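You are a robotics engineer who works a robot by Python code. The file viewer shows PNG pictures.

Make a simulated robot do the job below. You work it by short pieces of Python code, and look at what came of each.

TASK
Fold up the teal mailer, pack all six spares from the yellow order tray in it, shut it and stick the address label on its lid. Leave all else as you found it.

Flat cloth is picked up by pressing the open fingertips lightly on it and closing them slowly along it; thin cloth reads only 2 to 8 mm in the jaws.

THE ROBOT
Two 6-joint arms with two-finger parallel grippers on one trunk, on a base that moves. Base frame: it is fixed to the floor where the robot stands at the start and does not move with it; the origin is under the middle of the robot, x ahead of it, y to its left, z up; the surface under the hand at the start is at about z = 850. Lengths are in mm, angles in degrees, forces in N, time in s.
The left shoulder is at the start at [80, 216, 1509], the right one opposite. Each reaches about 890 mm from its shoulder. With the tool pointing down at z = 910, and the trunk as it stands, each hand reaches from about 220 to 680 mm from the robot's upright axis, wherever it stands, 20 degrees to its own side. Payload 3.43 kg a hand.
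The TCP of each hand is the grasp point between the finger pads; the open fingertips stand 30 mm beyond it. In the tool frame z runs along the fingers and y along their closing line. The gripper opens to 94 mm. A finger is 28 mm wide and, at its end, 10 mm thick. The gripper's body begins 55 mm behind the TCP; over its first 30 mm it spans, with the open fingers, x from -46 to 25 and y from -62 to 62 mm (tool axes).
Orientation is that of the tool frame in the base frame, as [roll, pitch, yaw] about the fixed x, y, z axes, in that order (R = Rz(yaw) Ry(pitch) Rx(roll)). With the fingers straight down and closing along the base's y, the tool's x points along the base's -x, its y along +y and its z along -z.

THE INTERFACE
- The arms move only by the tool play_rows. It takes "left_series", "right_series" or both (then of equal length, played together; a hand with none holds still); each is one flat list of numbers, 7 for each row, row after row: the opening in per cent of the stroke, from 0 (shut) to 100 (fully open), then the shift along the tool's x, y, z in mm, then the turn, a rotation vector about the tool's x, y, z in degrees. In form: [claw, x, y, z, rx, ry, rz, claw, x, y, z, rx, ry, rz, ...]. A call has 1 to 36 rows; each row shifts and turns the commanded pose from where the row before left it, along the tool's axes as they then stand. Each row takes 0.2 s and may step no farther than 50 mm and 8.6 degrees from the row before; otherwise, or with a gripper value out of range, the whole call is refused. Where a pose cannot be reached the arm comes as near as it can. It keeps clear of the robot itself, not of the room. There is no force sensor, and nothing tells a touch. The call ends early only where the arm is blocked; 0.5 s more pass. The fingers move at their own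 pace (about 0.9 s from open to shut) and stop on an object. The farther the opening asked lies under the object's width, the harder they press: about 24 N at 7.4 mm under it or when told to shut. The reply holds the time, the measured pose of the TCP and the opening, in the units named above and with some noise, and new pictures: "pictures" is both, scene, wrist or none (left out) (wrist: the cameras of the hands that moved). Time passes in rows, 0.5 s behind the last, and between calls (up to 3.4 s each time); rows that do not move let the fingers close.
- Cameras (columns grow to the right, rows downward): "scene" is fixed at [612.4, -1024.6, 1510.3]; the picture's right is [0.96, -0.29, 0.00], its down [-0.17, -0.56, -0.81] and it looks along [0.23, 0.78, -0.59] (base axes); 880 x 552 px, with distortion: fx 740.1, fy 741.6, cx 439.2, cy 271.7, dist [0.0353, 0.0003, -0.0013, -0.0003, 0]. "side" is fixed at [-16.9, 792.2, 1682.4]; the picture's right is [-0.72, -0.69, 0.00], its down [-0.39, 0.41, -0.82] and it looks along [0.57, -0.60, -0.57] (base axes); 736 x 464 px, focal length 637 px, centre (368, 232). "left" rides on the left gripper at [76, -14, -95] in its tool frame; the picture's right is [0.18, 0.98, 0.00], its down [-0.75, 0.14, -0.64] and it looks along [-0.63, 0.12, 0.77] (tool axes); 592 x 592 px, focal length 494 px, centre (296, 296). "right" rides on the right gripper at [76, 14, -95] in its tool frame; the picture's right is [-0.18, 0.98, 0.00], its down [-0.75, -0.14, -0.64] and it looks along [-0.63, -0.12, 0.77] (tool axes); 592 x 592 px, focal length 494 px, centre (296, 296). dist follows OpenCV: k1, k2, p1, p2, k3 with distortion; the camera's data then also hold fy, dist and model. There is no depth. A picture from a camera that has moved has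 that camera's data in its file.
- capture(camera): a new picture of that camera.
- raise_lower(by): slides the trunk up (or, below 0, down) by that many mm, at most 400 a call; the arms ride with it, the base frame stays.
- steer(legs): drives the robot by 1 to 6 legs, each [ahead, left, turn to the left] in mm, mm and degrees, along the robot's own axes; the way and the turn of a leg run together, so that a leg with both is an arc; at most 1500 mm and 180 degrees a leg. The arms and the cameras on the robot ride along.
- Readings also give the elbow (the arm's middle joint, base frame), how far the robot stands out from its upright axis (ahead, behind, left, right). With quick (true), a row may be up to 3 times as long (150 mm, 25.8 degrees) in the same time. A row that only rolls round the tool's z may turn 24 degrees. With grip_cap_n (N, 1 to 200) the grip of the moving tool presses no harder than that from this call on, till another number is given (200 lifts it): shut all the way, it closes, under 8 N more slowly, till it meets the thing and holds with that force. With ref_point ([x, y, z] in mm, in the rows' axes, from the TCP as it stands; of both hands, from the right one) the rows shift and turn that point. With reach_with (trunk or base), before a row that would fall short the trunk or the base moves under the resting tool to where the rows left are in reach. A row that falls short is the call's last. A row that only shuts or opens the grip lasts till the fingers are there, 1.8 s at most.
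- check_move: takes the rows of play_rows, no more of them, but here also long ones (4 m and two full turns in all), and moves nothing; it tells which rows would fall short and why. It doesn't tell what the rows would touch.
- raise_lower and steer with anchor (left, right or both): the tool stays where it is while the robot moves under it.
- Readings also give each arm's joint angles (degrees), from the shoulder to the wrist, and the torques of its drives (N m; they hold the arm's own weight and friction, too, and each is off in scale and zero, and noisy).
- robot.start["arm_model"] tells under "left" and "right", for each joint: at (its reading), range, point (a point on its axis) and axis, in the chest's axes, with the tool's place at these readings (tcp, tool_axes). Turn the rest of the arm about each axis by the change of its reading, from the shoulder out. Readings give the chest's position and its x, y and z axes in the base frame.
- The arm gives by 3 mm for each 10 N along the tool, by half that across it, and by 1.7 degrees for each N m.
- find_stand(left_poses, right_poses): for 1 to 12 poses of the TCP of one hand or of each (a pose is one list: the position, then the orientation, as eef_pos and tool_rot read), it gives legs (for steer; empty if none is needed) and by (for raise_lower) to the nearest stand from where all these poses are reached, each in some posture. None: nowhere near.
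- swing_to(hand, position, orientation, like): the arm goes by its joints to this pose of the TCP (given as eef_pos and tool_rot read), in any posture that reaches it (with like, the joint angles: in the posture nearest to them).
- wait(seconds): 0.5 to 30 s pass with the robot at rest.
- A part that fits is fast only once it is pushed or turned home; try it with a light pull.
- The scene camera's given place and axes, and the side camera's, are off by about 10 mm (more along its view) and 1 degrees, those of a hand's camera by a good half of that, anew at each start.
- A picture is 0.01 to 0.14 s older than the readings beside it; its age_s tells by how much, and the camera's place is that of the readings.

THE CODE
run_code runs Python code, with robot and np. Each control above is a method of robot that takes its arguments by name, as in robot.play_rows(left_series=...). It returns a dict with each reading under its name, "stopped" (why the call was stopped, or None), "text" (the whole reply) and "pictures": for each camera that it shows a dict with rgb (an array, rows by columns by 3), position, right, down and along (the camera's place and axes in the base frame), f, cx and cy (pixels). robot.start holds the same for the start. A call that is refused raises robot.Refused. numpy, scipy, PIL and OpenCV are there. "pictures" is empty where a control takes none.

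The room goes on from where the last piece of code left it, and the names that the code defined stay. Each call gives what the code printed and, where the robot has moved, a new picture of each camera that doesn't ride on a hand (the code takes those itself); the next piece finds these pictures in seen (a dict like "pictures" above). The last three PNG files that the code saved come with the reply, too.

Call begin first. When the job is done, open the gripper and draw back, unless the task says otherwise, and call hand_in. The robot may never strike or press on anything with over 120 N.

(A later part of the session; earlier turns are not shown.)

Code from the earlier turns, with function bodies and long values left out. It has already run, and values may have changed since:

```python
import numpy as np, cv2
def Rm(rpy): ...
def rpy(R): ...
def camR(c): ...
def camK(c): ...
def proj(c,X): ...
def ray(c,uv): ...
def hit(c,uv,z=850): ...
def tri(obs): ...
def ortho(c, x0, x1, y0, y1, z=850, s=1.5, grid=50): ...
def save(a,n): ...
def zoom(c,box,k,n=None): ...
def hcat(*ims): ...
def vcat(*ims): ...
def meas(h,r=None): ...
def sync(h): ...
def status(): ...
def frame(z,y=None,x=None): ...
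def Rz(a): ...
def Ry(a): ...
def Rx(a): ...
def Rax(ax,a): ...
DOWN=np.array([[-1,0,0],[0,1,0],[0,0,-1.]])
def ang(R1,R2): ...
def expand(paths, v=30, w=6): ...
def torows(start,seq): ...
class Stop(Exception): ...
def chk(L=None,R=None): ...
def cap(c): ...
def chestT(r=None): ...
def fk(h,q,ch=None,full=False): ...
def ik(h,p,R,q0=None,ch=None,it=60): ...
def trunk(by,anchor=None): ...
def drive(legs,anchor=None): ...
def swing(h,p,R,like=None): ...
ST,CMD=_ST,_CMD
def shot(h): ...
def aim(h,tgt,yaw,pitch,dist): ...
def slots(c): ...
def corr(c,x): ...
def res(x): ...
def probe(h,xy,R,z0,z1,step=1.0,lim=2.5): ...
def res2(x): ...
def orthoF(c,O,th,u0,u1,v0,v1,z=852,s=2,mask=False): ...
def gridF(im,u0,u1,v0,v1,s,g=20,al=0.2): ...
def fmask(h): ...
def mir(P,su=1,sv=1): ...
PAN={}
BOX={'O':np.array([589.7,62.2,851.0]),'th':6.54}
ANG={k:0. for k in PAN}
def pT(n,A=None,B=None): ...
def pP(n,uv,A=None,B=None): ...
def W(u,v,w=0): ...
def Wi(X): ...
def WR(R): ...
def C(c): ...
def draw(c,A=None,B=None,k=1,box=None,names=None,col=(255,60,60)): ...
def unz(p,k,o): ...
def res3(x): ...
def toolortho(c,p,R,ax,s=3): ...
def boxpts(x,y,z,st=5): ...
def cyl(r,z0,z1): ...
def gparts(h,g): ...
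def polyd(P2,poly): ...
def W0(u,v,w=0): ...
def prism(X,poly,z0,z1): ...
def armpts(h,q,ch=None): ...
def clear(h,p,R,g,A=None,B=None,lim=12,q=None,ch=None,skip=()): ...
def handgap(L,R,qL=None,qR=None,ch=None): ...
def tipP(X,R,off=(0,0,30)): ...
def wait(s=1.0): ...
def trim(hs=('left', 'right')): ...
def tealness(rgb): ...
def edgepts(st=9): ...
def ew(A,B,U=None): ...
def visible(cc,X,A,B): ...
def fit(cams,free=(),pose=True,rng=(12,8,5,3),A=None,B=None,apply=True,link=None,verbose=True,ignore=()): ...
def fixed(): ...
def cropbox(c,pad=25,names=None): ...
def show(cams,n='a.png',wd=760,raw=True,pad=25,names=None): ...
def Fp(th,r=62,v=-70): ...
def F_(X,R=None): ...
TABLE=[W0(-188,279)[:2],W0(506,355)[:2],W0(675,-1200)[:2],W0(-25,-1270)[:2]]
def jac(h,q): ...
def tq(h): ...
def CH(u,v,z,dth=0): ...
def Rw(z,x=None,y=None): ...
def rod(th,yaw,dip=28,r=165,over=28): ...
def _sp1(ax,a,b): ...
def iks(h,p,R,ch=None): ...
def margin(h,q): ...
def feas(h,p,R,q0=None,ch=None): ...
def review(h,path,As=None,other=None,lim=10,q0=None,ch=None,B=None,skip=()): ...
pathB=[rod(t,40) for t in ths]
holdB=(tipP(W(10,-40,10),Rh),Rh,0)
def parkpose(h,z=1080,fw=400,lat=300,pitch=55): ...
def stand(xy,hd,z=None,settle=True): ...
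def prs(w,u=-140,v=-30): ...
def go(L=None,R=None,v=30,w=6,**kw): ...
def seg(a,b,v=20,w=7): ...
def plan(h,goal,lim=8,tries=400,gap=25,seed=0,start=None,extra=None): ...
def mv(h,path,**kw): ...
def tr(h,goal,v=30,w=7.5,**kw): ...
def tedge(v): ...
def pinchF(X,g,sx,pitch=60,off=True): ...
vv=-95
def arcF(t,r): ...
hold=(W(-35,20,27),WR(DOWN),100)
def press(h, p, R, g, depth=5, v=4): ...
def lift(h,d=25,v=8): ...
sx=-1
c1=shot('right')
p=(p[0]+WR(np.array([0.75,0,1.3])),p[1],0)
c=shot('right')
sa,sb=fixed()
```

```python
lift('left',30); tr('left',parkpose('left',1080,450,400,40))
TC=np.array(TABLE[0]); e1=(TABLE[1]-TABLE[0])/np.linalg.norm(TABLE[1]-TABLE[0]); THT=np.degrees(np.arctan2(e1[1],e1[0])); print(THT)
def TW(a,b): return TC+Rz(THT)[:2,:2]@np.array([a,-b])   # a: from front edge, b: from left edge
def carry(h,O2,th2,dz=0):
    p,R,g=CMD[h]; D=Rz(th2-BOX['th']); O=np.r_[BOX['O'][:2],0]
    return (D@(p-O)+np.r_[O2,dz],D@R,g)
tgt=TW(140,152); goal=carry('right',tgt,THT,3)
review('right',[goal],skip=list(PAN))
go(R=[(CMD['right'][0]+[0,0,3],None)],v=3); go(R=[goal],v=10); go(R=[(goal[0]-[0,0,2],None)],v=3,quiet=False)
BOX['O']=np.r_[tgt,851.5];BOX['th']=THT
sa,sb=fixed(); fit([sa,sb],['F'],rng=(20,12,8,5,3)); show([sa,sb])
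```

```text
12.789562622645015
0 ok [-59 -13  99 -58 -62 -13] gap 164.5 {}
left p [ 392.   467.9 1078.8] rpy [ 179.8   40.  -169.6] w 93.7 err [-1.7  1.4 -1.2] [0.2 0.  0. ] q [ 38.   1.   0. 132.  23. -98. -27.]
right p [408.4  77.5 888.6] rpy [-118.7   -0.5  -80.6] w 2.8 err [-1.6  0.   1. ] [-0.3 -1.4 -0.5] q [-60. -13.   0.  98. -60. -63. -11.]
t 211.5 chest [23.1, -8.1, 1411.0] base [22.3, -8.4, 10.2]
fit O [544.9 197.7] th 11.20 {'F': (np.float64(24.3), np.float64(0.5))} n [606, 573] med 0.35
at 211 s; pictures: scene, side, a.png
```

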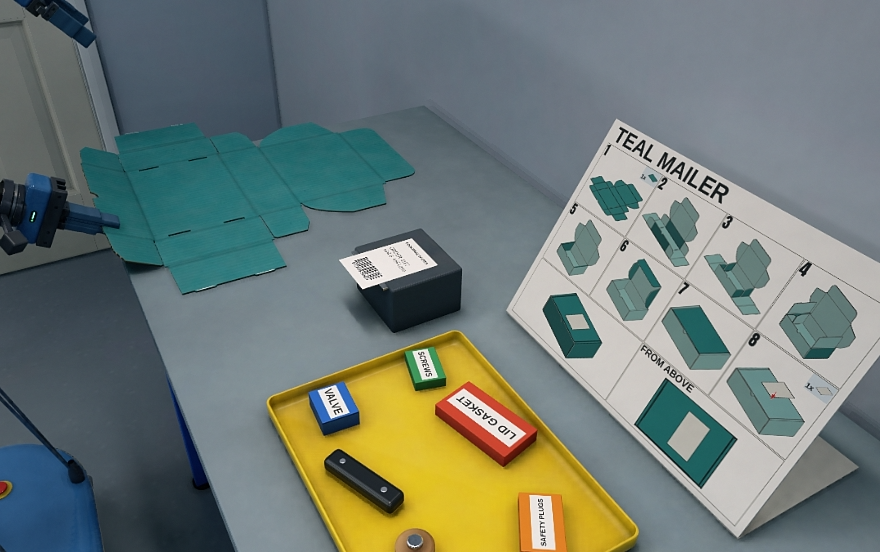

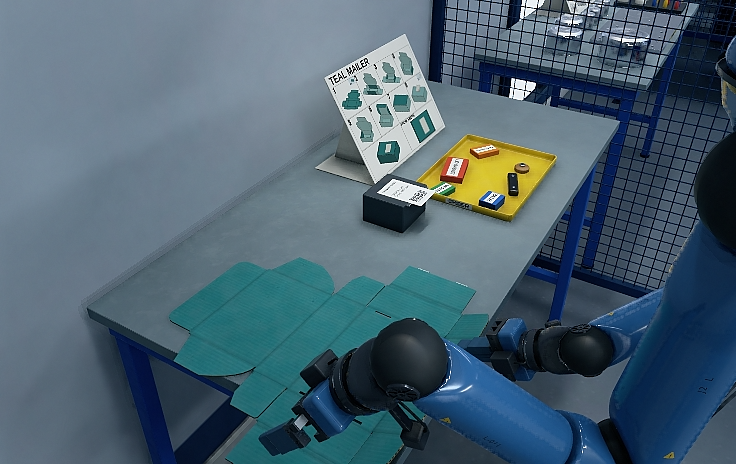

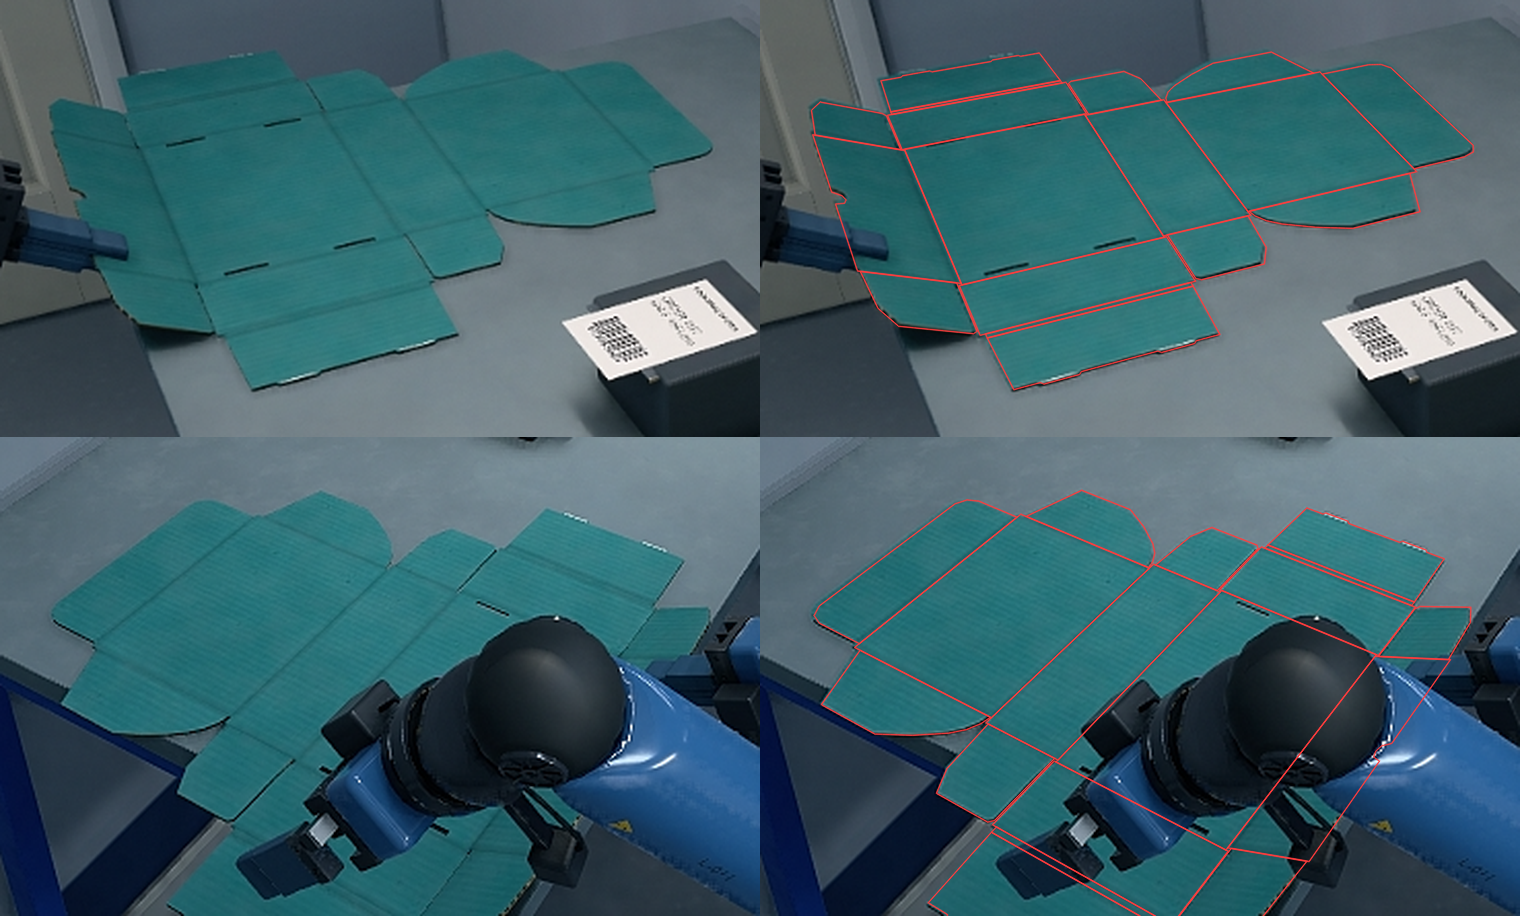

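```python
p,R,_=CMD['right']
go(R=[(p,R,20)]); go(R=[(p-R[:,2]*20-[0,0,8],R,20)],v=5); go(R=[(p-R[:,2]*55-[0,0,14],R,20)],v=10)
ANG['F']=18
tr('right',parkpose('right',1120,500,230)[:2]+(100,)); tr('left',parkpose('left',1120,480,330)[:2]+(0,))
stand(W(-480,40),BOX['th'],1330)
sa,sb=fixed(); fit([sa,sb],['F']); 
def ledge(u):
    T0,T1=Wi(np.r_[TABLE[0],850]),Wi(np.r_[TABLE[1],850]); return T0[1]+(u-T0[0])*(T1[1]-T0[1])/(T1[0]-T0[0])
print(ledge(250),ledge(0),tedge(0))
RhB=WR(Ry(-38)@DOWN); holdB=(tipP(W(10,20,2.8),RhB,(14,0,30)),RhB,100)
spec=[(-3,-15),(-3,4),(3,6),(8,12),(14,22),(22,34),(30,36),(45,36),(60,36),(75,36),(90,36),(105,36),(115,36)]
pathB=[rod(t,38,22,170,o) for t,o in spec]
review('left',pathB,[{'B':max(0,t)} for t,o in spec],other=holdB)
review('right',[holdB]*2,[{'B':115,'lid':0},{'B':115,'lid':20}],other=pathB[-1],lim=25)
```

```text
STOPPED: None ["right hand out of reach, approached as far as the arm can: row 1 (row 1: the arm would meet the robot's body; short by 8.0 mm and 0.0 degrees)"]
left p [ 392.8  468.1 1078.3] rpy [ 179.8   40.  -169.6] w 93.7 err [-0.9  1.6 -1.7] [0.2 0.  0. ] q [ 38.   1.   0. 132.  23. -98. -27.]
right p [394.3  74.8 889.5] rpy [-120.    0.  -80.] w 19.0 err [ 31.2   5.5 -11.6] [ 0.  -0.   0.1] q [-62. -14.   0. 100. -58. -65. -11.]
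t 214.2 chest [24.7, -7.6, 1410.3] base [22.3, -8.4, 10.2]
Traceback (most recent call last):
  File "code38", line 3, in <module>
    go(R=[(p,R,20)]); go(R=[(p-R[:,2]*20-[0,0,8],R,20)],v=5); go(R=[(p-R[:,2]*55-[0,0,14],R,20)],v=10)
                                                              ~~^^^^^^^^^^^^^^^^^^^^^^^^^^^^^^^^^^^^^^
Stop: None
at 214 s; pictures: scene, side
```

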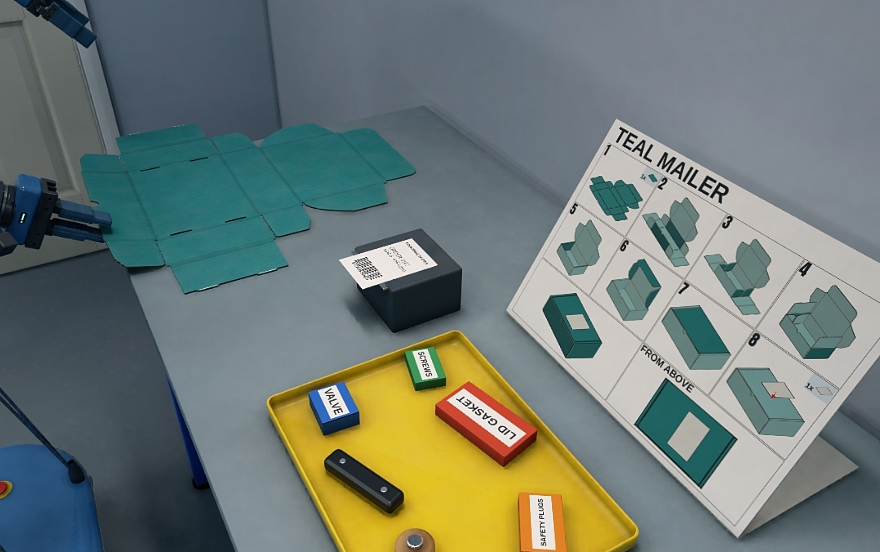

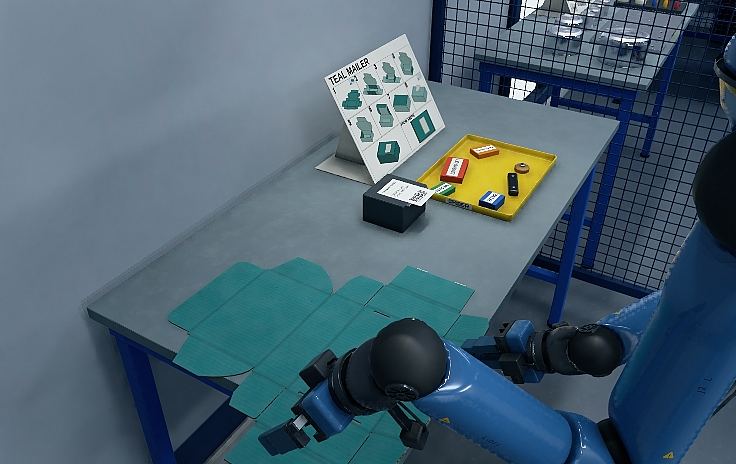

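```python
drive([[-45,0,0]]); wait(1); sync('left');sync('right')
ANG['F']=18
go(R=[(CMD['right'][0]+[15,-60,70],None)])
tr('right',parkpose('right',1120,500,230)[:2]+(100,)); tr('left',parkpose('left',1120,480,330)[:2]+(0,))
stand(W(-480,40),BOX['th'],1330)
sa,sb=fixed(); fit([sa,sb],['F']); 
def ledge(u):
    T0,T1=Wi(np.r_[TABLE[0],850]),Wi(np.r_[TABLE[1],850]); return T0[1]+(u-T0[0])*(T1[1]-T0[1])/(T1[0]-T0[0])
print(ledge(250),ledge(0),tedge(0))
RhB=WR(Ry(-38)@DOWN); holdB=(tipP(W(10,20,2.8),RhB,(14,0,30)),RhB,100)
spec=[(-3,-15),(-3,4),(3,6),(8,12),(14,22),(22,34),(30,36),(45,36),(60,36),(75,36),(90,36),(105,36),(115,36)]
pathB=[rod(t,38,22,170,o) for t,o in spec]
review('left',pathB,[{'B':max(0,t)} for t,o in spec],other=holdB)
review('right',[holdB]*2,[{'B':115,'lid':0},{'B':115,'lid':20}],other=pathB[-1],lim=25)
```

```text
trim left [1.6 1.4 0.1] [0. 0. 0.] sd [0.8 0.7 0.8]
trim right [0.  2.1 0.8] [-0. -0. -0.] sd [0.5 0.7 0.7]
stand [65.1, 145.0, 11.1] [64.9, 144.5, 1329.9]
fit O [546.8 198.7] th 11.51 {'F': (np.float64(12.3), np.float64(0.5))} n [556, 658] med 0.35
160.77247886879272 155.2087728808928 -145.6047973773697
0 ok [ 13  34  40  74 -61  82] gap 200.5 {'f+/wL': 9.1}
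1 ok [ 11  38  31  77 -58  77] gap 197.4 {'f+/wL': 8.0}
2 ok [ 11  36  38  74 -59  83] gap 197.5 {'f+/wL': 0.6, 'f-/wL': 3.8}
3 ok [ 11  35  42  72 -60  87] gap 195.5 {'f+/wL': 0.8, 'f-/wL': 4.6}
4 ok [ 10  34  46  70 -60  91] gap 192.3 {'f+/wL': 0.9, 'f-/wL': 5.5}
5 ok [  9  33  52  68 -61  96] gap 188.8 {'f+/wL': 0.3, 'f-/wL': 6.5}
6 ok [  9  30  60  65 -63 102] gap 189.2 {'f+/wL': 0.3, 'f-/wL': 7.3}
7 ok [ 10  25  75  61 -68 111] gap 191.4 {'f+/wL': 0.9, 'f-/wL': 8.6}
8 ok [ 10  20  88  59 -73 119] gap 182.7 {'f+/wL': 0.3, 'f-/wL': 9.4}
9 ok [ 11  15 100  58 -77 124] gap 166.3 {'f+/wL': 0.2, 'f-/wL': 10.0}
10 ok [ 12   9 110  58 -79 127] gap 148.4 {'f+/wL': 0.2}
11 ok [ 13   2 117  58 -81 127] gap 125.3 {'f+/wL': 0.2, 'f-/wL': 9.6}
12 ok [ 14  -2 120  59 -81 126] gap 107.1 {'f+/wL': 0.3, 'f-/wL': 8.9}
0 ok [-35  -1 112 -21 -79  33] gap 107.1 {'f+/base': 1.3, 'f+/table': 2.8, 'f-/base': 1.3, 'f-/table': 2.8}
1 ok [-35  -1 112 -21 -79  33] gap 107.1 {'f+/base': 1.3, 'f+/table': 2.8, 'f-/base': 1.3, 'f-/table': 2.8, 'body/lid': 2.3, 'body/T': 0.1, 'fore/lid': 11.1, 'fore/T': -13.2}
at 232 s; pictures: scene, side
```

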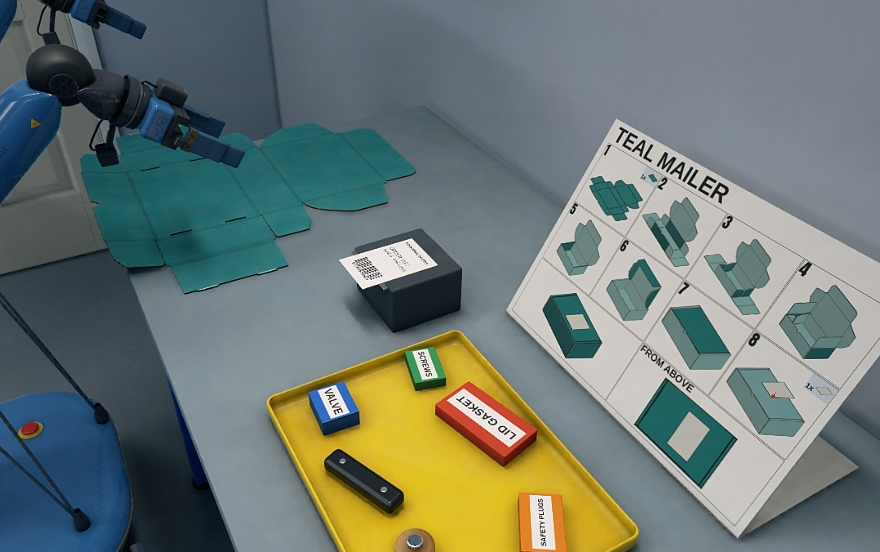

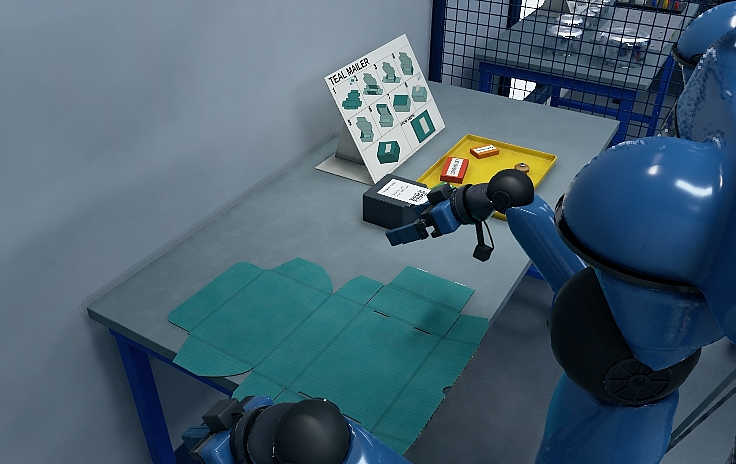

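```python
def press(h,p,R,g,F=25,v=3):
    f=np.array([0,0,-F]); a=R[:,2]*(f@R[:,2]); d=a*0.3+(f-a)*0.15
    tr(h,(p+[0,0,25],R,g)); mv(h,[(p+[0,0,4],R,g)],v=10); mv(h,[(p+[0,0,0],R,g),(p+d,R,g)],v=v)
    print('hold',h,meas(h)[0]-CMD[h][0])
press('right',*holdB,F=26)
tr('left',rod(-3,38,22,170,-25))
go(L=[rod(-3,38,22,170,10)],v=8)
c0=shot('left')
go(L=[rod(t,38,22,170,o) for t,o in [(3,11),(8,15),(14,24),(22,34),(30,36)]],v=7,quiet=False)
ANG['B']=24; ANG['lid']=6; ANG['wL']=5
c=shot('left'); sa,sb=fixed(); fit([sa,sb],['B','lid','wL','T'],rng=(15,10,6,4,3)); show([sa,sb]); save(hcat(c0['rgb'],draw(c)),'b.png')
```

```text
hold right [-0.9 -0.3  6. ]
left p [744.6 433.8 922. ] rpy [-179.3  -67.9  -41.2] w 0.0 err [ 0.7 -0.5 -0.4] [ 0.3 -0.1 -0.1] q [  9.  30.   0.  60.  65. -63. 102.]
right p [547.5 218.5 884.2] rpy [ 180.   39. -169.] w 93.9 err [ 0.3 -0.7  5.5] [ 0.2 -1.  -0.5] q [-35.  -1.   0. 112. -22. -78.  33.]
t 246.4 chest [62.9, 144.9, 1330.0] base [65.1, 145.0, 11.1]
fit O [548.  199.2] th 10.56 {'B': (np.float64(14.1), np.float64(0.5)), 'lid': (np.float64(2.5), np.float64(0.8)), 'wL': (np.float64(33.3), np.float64(0.6)), 'T': (np.float64(3.5), np.float64(1.2))} n [609, 528] med 0.34
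at 246 s; pictures: scene, side, a.png, b.png
```

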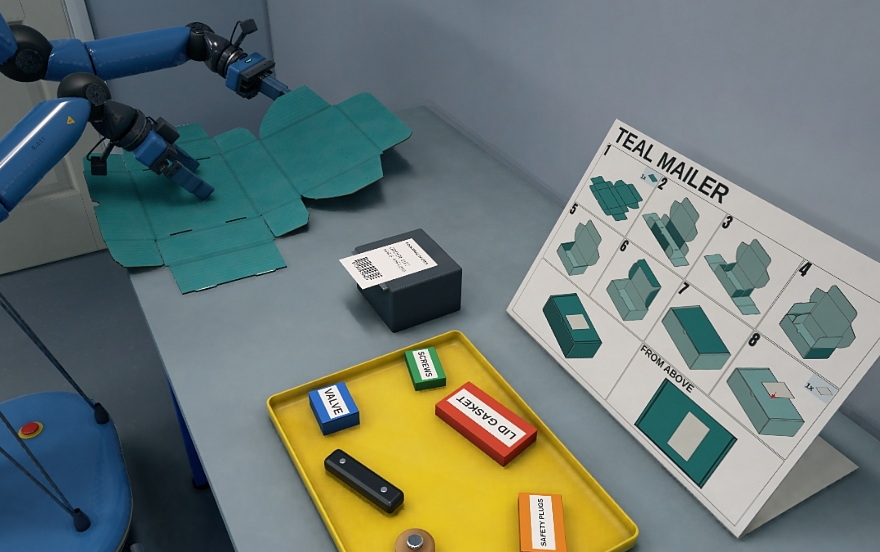

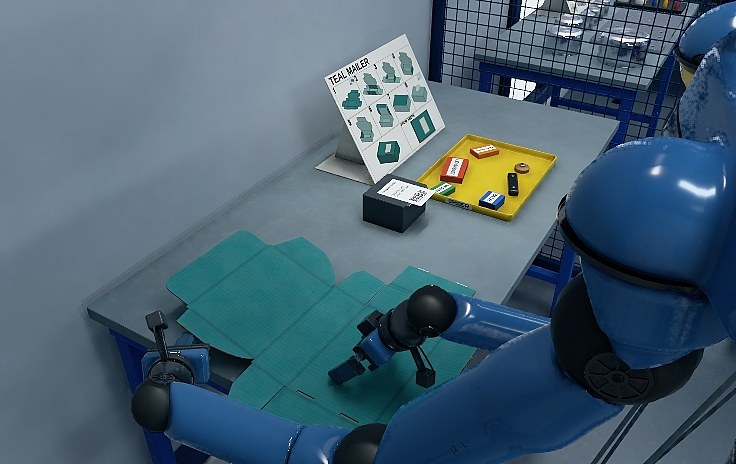

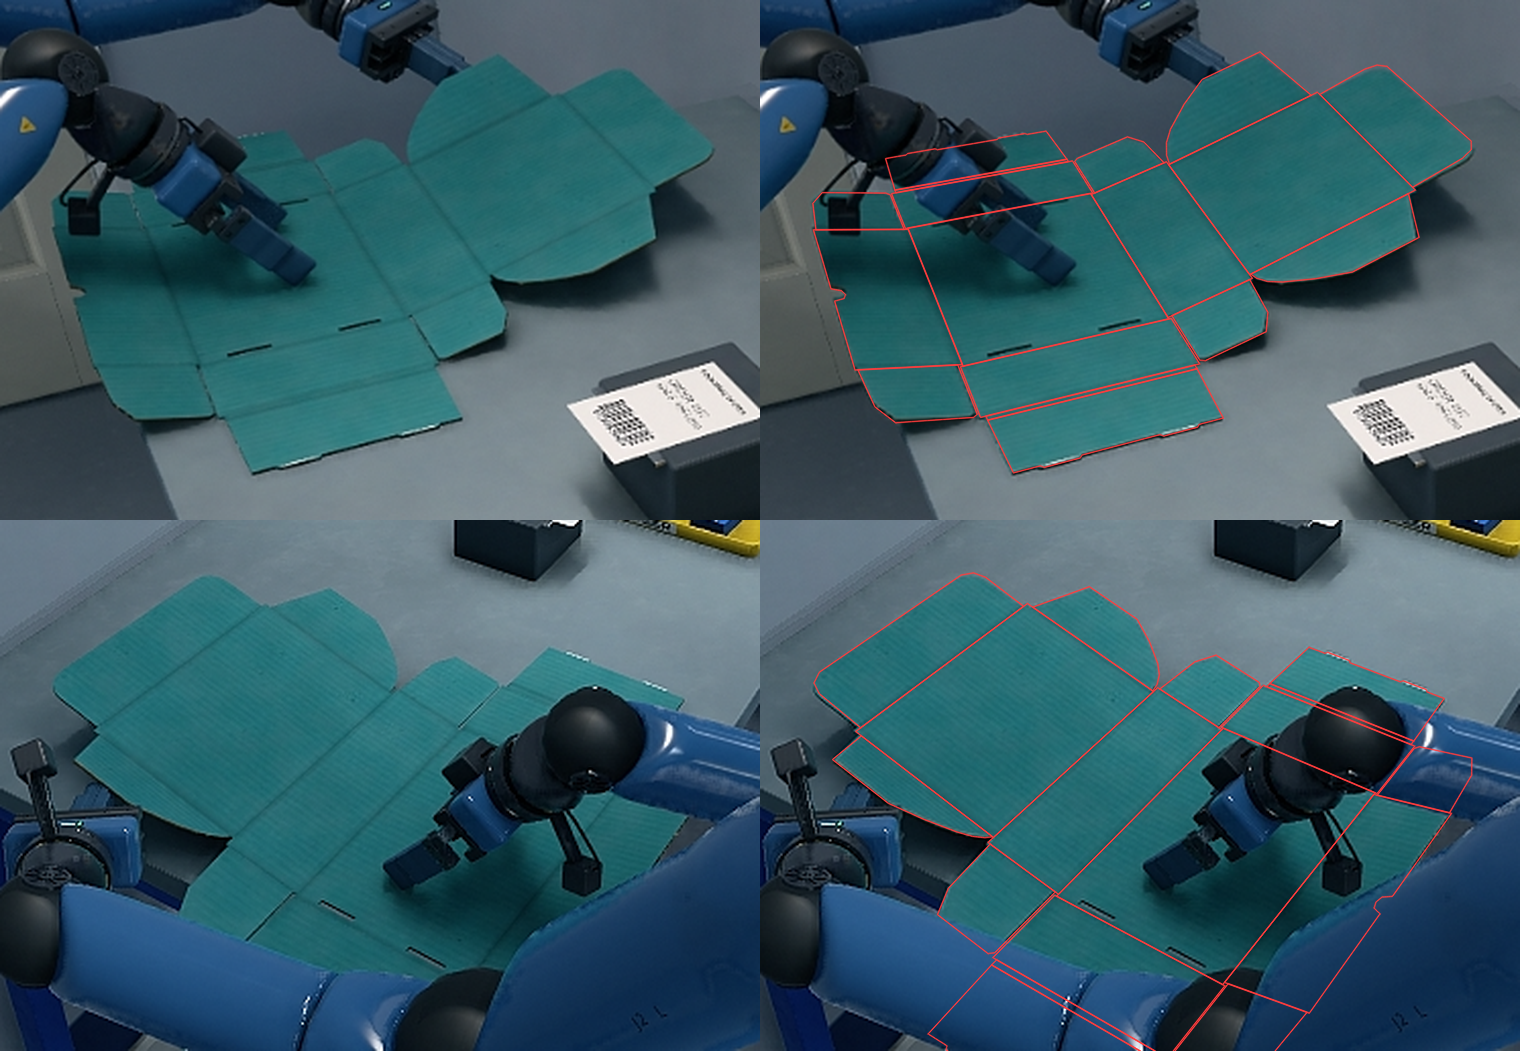

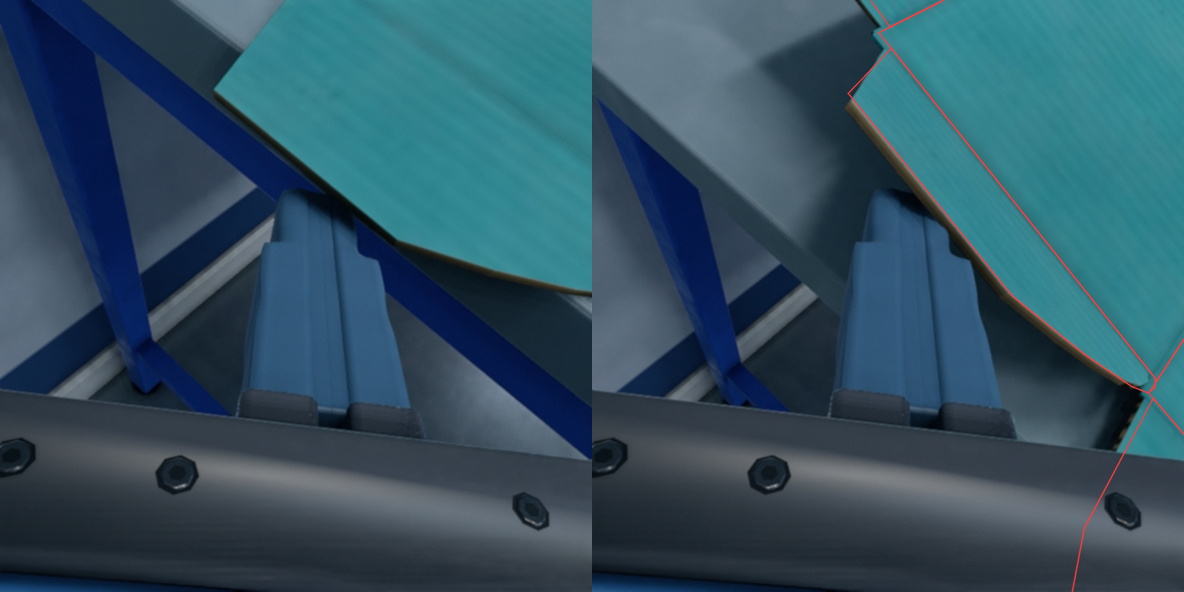

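```python
go(L=[rod(t,38,22,170,o) for t,o in [(22,30),(14,22),(6,10),(0,0),(-2,-30)]],v=10)
ANG.update(B=4,lid=0,wL=15,T=0)
c=shot('left'); sa,sb=fixed(); fit([sa,sb,c],['B','lid','wL','T'],rng=(15,10,6,4,3)); show([sa,sb])
def lidrod(th,r,v,dip=10,yaw=5):
    # tip's top edge on the underside of the back wall/lid plane
    rh=np.array([np.cos(np.radians(th)),0,np.sin(np.radians(th))]); n=np.array([-rh[2],0,rh[0]])
    d=np.array([0,-1.,0])-n*np.tan(np.radians(dip))+rh*np.tan(np.radians(yaw))
    R=Rw(d,x=n)
    return (tipP(W(83+r*rh[0]-1.5*n[0],v,1.5+r*rh[2]-1.5*n[2]),R,(14,0,30)),R,0)
ch=CH(-430,240,1330,-28)
spec=[(3,165,175),(10,165,165),(15,165,150),(20,160,125),(25,150,105),(40,130,105),(55,110,105),(70,70,105),(90,65,105),(105,65,105),(120,65,105)]
review('left',[lidrod(*s_) for s_ in spec],[{'B':s_[0],'lid':0} for s_ in spec],other=holdB,ch=ch)
review('right',[holdB],[{'B':115}],other=lidrod(*spec[-1]),ch=ch,lim=25)
```

```text
fit O [548.2 198.5] th 10.63 {'B': (np.float64(0.9), np.float64(0.3)), 'lid': (np.float64(-0.6), np.float64(0.4)), 'wL': (np.float64(12.3), np.float64(0.4)), 'T': (np.float64(2.4), np.float64(0.9))} n [600, 569, 13] med 0.32
0 ok [ 30  27  44  82 -83  69] gap 229.8 {}
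1 ok [ 29  24  52  83 -82  67] gap 223.7 {'f+/table': 4.1, 'f-/table': 4.9}
2 ok [ 27  22  58  83 -80  66] gap 216.6 {'f+/wL': 8.1, 'f-/wL': 8.3}
3 ok [ 24  19  63  84 -77  64] gap 194.4 {'f+/lid': 6.3, 'f+/wL': 2.8, 'f-/lid': 7.2, 'f-/wL': 3.0}
4 ok [ 21  16  69  84 -74  62] gap 171.8 {'f+/lid': 0.1, 'f+/wL': 0.0, 'f-/lid': 0.1, 'f-/wL': 0.0, 'body/wL': 5.4}
5 ok [ 20   9  81  85 -72  51] gap 149.4 {'f+/lid': 0.1, 'f+/wL': 0.0, 'f-/lid': 0.1, 'f-/wL': 0.0, 'body/eBL': 5.2, 'body/wL': 7.3}
6 ok [ 20   3  88  88 -71  37] gap 129.6 {'f+/lid': 0.1, 'f+/wL': 0.0, 'f-/lid': 0.1, 'f-/wL': 0.0, 'body/eBL': 0.3, 'body/wL': 9.0}
7 ok [ 19  -2  88  93 -70  16] gap 88.1 {'f+/B': 0.1, 'f+/eBL': 0.1, 'f+/lid': 8.1, 'f-/B': 0.1, 'f-/eBL': 0.1, 'f-/lid': 0.1, 'f-/wL': 0.7, 'body/eBL': 0.3}
8 ok [ 18  -4  88  97 -71  -7] gap 70.9 {'f+/B': 0.1, 'f+/eBL': 0.1, 'f-/B': 0.1, 'f-/eBL': 0.1, 'f-/lid': 3.4, 'f-/wL': 5.1, 'body/eBL': 0.3, 'body/oL': 8.0, 'body/sL': 7.5, 'body/iL': 5.3}
9 ok [ 18  -6  88 100 -73 -24] gap 59.7 {'f+/B': 0.1, 'f+/eBL': 0.1, 'f-/B': 0.1, 'f-/eBL': 0.1, 'f-/lid': 3.4, 'f-/wL': 5.1, 'body/eBL': 0.3, 'body/oL': 0.9, 'body/sL': 0.3, 'body/iL': 0.1}
10 ok [ 17  -7  87 102 -75 -41] gap 47.7 {'f+/B': 0.1, 'f+/eBL': 0.1, 'f-/B': 0.1, 'f-/eBL': 0.1, 'f-/lid': 3.4, 'f-/wL': 5.1, 'body/eBL': 0.3, 'body/oL': 0.0, 'body/sL': 0.1, 'body/iL': 0.0, 'cam/oL': 6.3, 'cam/sL': 0.4, 'cam/iL': 0.0, 'fore/iL': 7.8}
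0 ok [-29  -2 113   0 -73   0] gap 47.7 {'f+/base': 1.3, 'f+/table': 2.8, 'f-/base': 1.3, 'f-/table': 2.8}
at 249 s; pictures: scene, side, a.png
```

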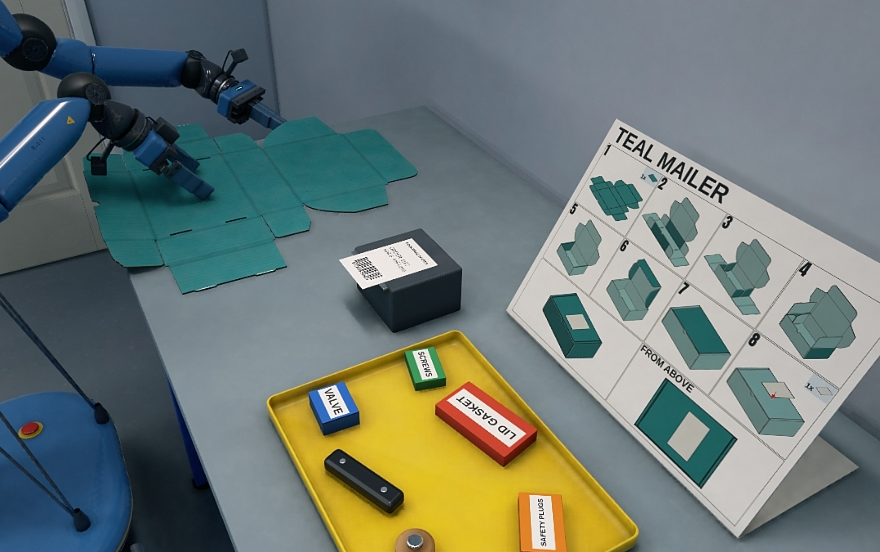

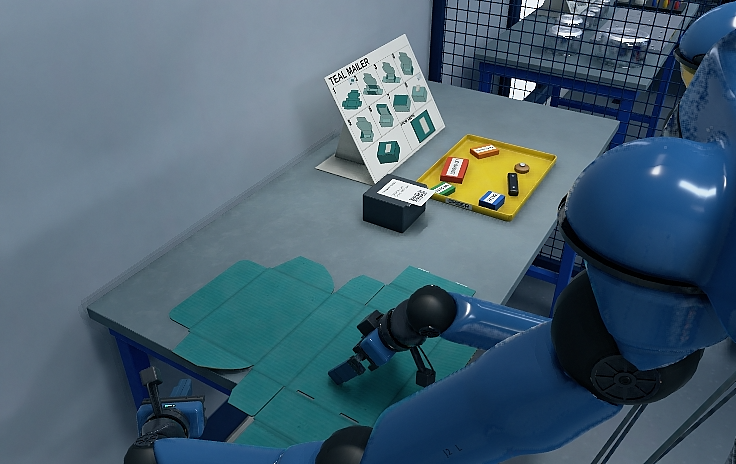

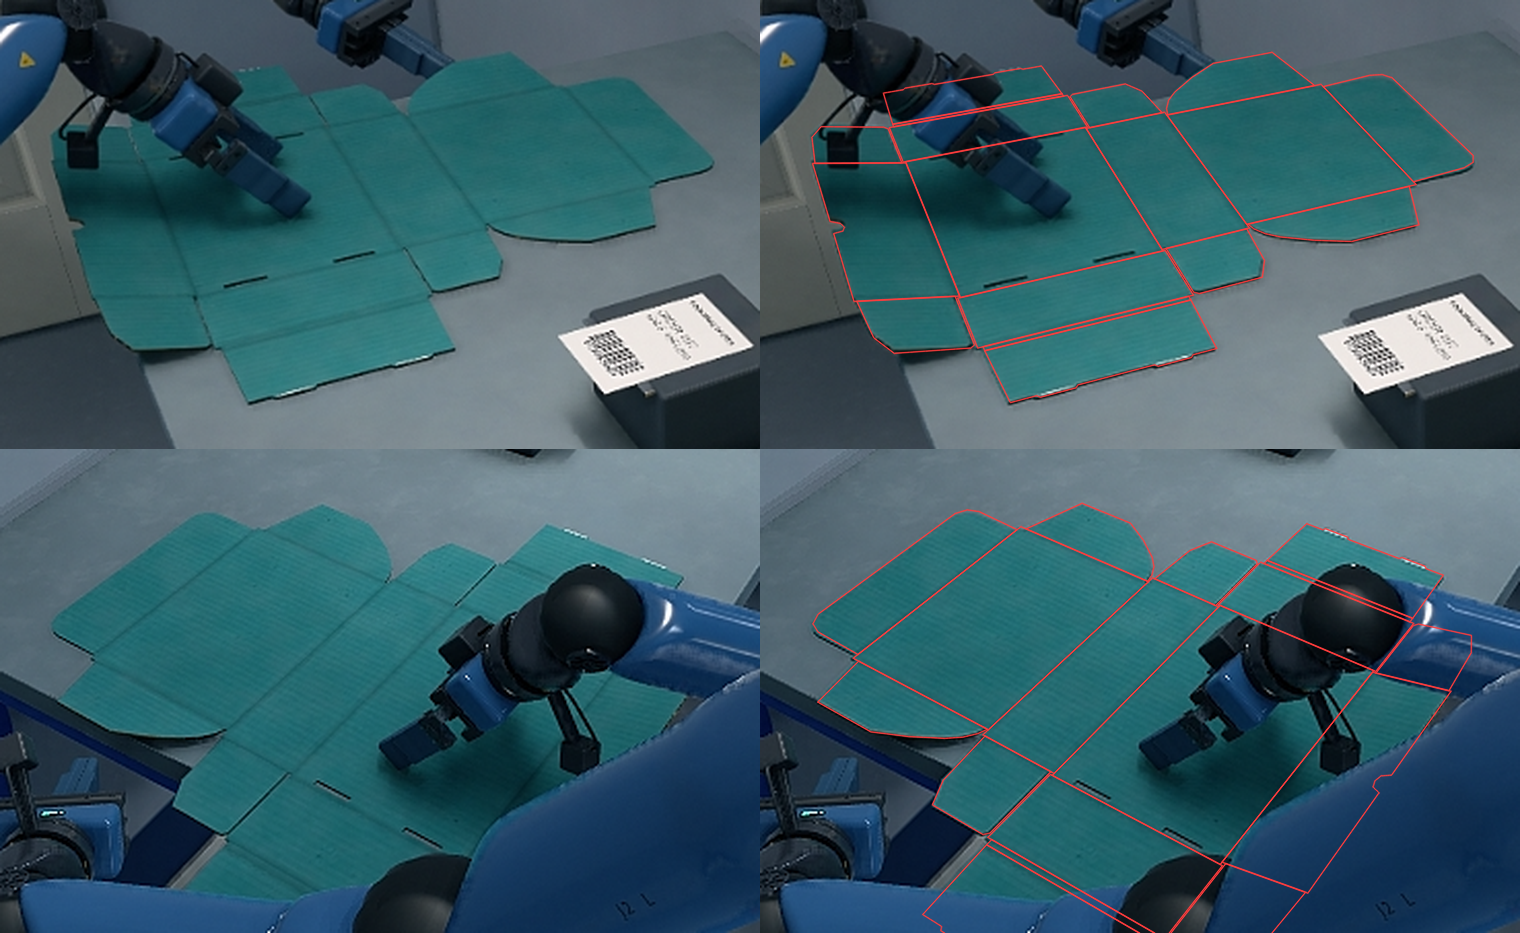

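```python
ANG.update(B=0,lid=0,T=0)
lift('right',30); tr('right',parkpose('right',1030,520,150)[:2]+(100,))
go(L=[(CMD['left'][0]-CMD['left'][1][:,2]*30+[0,0,20],None)]); tr('left',parkpose('left',1030,500,330)[:2]+(0,))
stand(W(-435,235),BOX['th']-28,1330)
sa,sb=fixed(); fit([sa,sb],['F','wL'])
holdB=(tipP(W(5,45,2.8),RhB,(14,0,30)),RhB,100)
spec=[(2,165,200,10,5),(2,165,172,10,5),(10,165,165,10,5),(15,165,150,10,5),(20,160,125,10,5),(25,150,105,10,5),(35,130,105,5,0),(50,110,105,-3,-5),(60,85,105,-10,-10),(70,66,105,-13,-15),(90,66,105,-13,-20),(105,66,105,-13,-20),(120,66,105,-13,-20)]
review('left',[lidrod(*s_) for s_ in spec],[{'B':s_[0]} for s_ in spec],other=holdB)
review('right',[holdB]*2,[{'B':115},{'B':125}],other=lidrod(*spec[-1]),lim=25)
```

```text
trim left [-0.3 -1.4 -1.3] [ 0. -0.  0.] sd [1.2 0.5 0.6]
trim right [0.  1.4 0. ] [ 0. -0.  0.] sd [0.1 0.5 0.8]
stand [78.2, 345.0, -17.1] [77.0, 346.2, 1329.4]
fit O [548.5 199.2] th 10.36 {'F': (np.float64(11.7), np.float64(0.8)), 'wL': (np.float64(18.4), np.float64(1.0))} n [605, 189] med 0.36
0 ok [ 33  30  37  81 -87  66] gap 233.5 {}
1 ok [ 30  30  38  82 -84  67] gap 222.0 {'f+/table': 6.7, 'f-/table': 7.2}
2 ok [ 29  26  49  83 -83  66] gap 214.9 {'f+/table': 3.5, 'f-/table': 4.2}
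3 ok [ 28  24  55  83 -81  65] gap 203.5 {}
4 ok [ 25  21  61  84 -78  63] gap 182.6 {'f+/lid': 6.3, 'f+/wL': 3.4, 'f-/lid': 7.2, 'f-/wL': 3.6}
5 ok [ 22  18  67  84 -75  61] gap 161.2 {'f+/lid': 0.1, 'f+/wL': 0.1, 'f-/lid': 0.1, 'f-/wL': 0.0, 'body/wL': 6.2}
6 ok [ 22  17  68  87 -81  51] gap 149.6 {'f+/lid': 0.5, 'f+/wL': 0.8, 'f-/lid': 0.5, 'f-/wL': 0.8, 'body/wL': 8.3}
7 ok [ 22  17  68  88 -90  36] gap 135.3 {'f+/lid': 1.5, 'f+/wL': 2.1, 'f-/lid': 1.5, 'f-/wL': 2.4, 'body/eBL': 3.5}
8 ok [ 21  19  66  86 -97  26] gap 106.4 {'f+/B': 1.5, 'f+/eBL': 5.4, 'f+/lid': 1.5, 'f+/wL': 3.6, 'f-/B': 7.2, 'f-/lid': 1.5, 'f-/wL': 3.8, 'body/eBL': 5.2}
9 ok [ 20  17  71  80 -99  19] gap 85.0 {'f+/B': 1.5, 'f+/eBL': 5.4, 'f+/lid': 9.6, 'f-/B': 1.5, 'f-/eBL': 6.1, 'f-/lid': 2.7, 'f-/wL': 5.0, 'body/eBL': 9.3}
10 ok [ 19  10  89  71 -97  12] gap 70.1 {'f+/B': 1.5, 'f+/eBL': 5.3, 'f+/lid': 8.4, 'f+/wL': 9.3, 'f-/B': 1.5, 'f-/eBL': 6.0, 'f-/lid': 2.7, 'f-/wL': 5.1, 'body/eBL': 8.8}
11 ok [ 18   4  99  68 -93   2] gap 57.4 {'f+/B': 1.5, 'f+/eBL': 5.3, 'f+/lid': 8.4, 'f+/wL': 9.3, 'f-/B': 1.5, 'f-/eBL': 6.0, 'f-/lid': 2.7, 'f-/wL': 5.1, 'body/eBL': 8.8}
12 ok [ 17  -2 106  65 -87 -11] gap 43.4 {'f+/B': 1.5, 'f+/eBL': 5.3, 'f+/lid': 8.4, 'f+/wL': 9.3, 'f-/B': 1.5, 'f-/eBL': 6.0, 'f-/lid': 2.7, 'f-/wL': 5.1, 'body/eBL': 8.8}
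0 ok [-35  -1 112  -4 -73   6] gap 43.4 {'f+/base': 1.3, 'f+/table': 2.8, 'f-/base': 1.3, 'f-/table': 2.8}
1 ok [-35  -1 112  -4 -73   6] gap 43.4 {'f+/base': 1.3, 'f+/table': 2.8, 'f-/base': 1.3, 'f-/table': 2.8, 'body/lid': 7.5, 'body/T': 19.6, 'fore/T': 13.4}
at 267 s; pictures: scene, side
```

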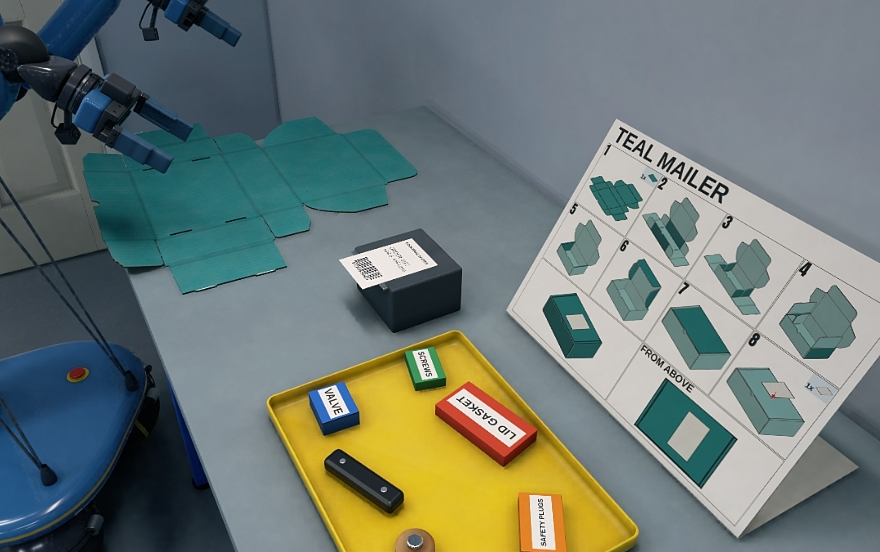

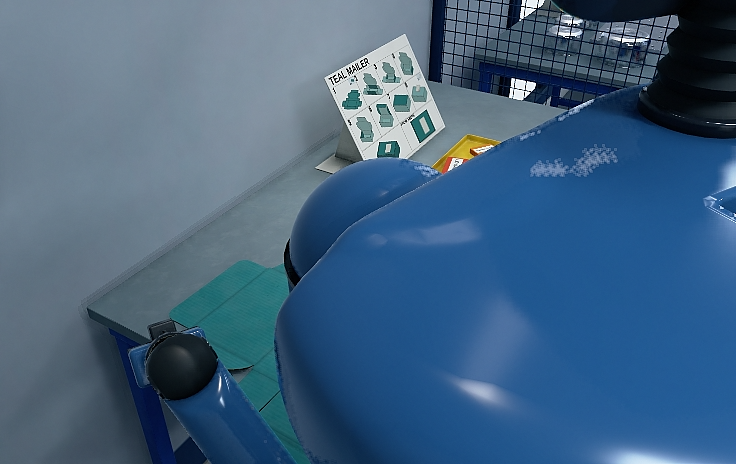

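```python
ANG['wL']=14
press('right',*holdB,F=28)
tr('left',lidrod(2,165,205))
go(L=[lidrod(2,165,172)],v=8)
go(L=[lidrod(*s_) for s_ in [(8,165,168),(12.5,165,165),(12.5,165,135),(13,165,106)]],v=6)
sa=shot('scene'); A1,_=fit([sa],['B','lid','wL'],A=dict(ANG,B=11),apply=False)
go(L=[lidrod(*s_) for s_ in [(25,150,105,10,5),(35,130,105,5,0),(50,110,105,-3,-5)]],v=7,w=3,quiet=False)
ANG.update(B=48,lid=5)
c=shot('left'); c2=shot('right'); sa,sb=fixed(); fit([sa,sb],['B','lid','wL','T','eBL'],rng=(15,10,6,4,3)); show([sa,c,c2],wd=660)
```

```text
hold right [-1.6  0.5  6.8]
fit O [548.6 198.5] th 9.24 {'B': (np.float64(11.6), np.float64(0.6)), 'lid': (np.float64(4.1), np.float64(0.9)), 'wL': (np.float64(14.8), np.float64(0.9))} n [612] med 0.32
left p [689.7 360.6 923.9] rpy [ -92.6  -40.2 -173. ] w 0.0 err [-0.3 -0.8 -2.9] [0.1 0.  0.5] q [ 22.  17.   0.  68.  88. -89.  35.]
right p [540.  243.5 885.2] rpy [-179.9   38.7 -168.8] w 93.7 err [-0.   0.2  6.9] [ 0.1 -0.7 -0.4] q [-35.  -1.   0. 112.  -4. -72.   6.]
t 285.6 chest [75.4, 346.7, 1330.8] base [78.2, 344.9, -17.1]
fit O [548.3 200. ] th 9.30 {'B': (np.float64(49.3), np.float64(0.5)), 'lid': (np.float64(4.8), np.float64(0.8)), 'wL': (np.float64(15.8), np.float64(0.7)), 'T': (np.float64(-0.5), np.float64(1.6)), 'eBL': (np.float64(1.6), np.float64(0.6))} n [634, 222] med 0.38
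at 286 s; pictures: scene, side, a.png
```

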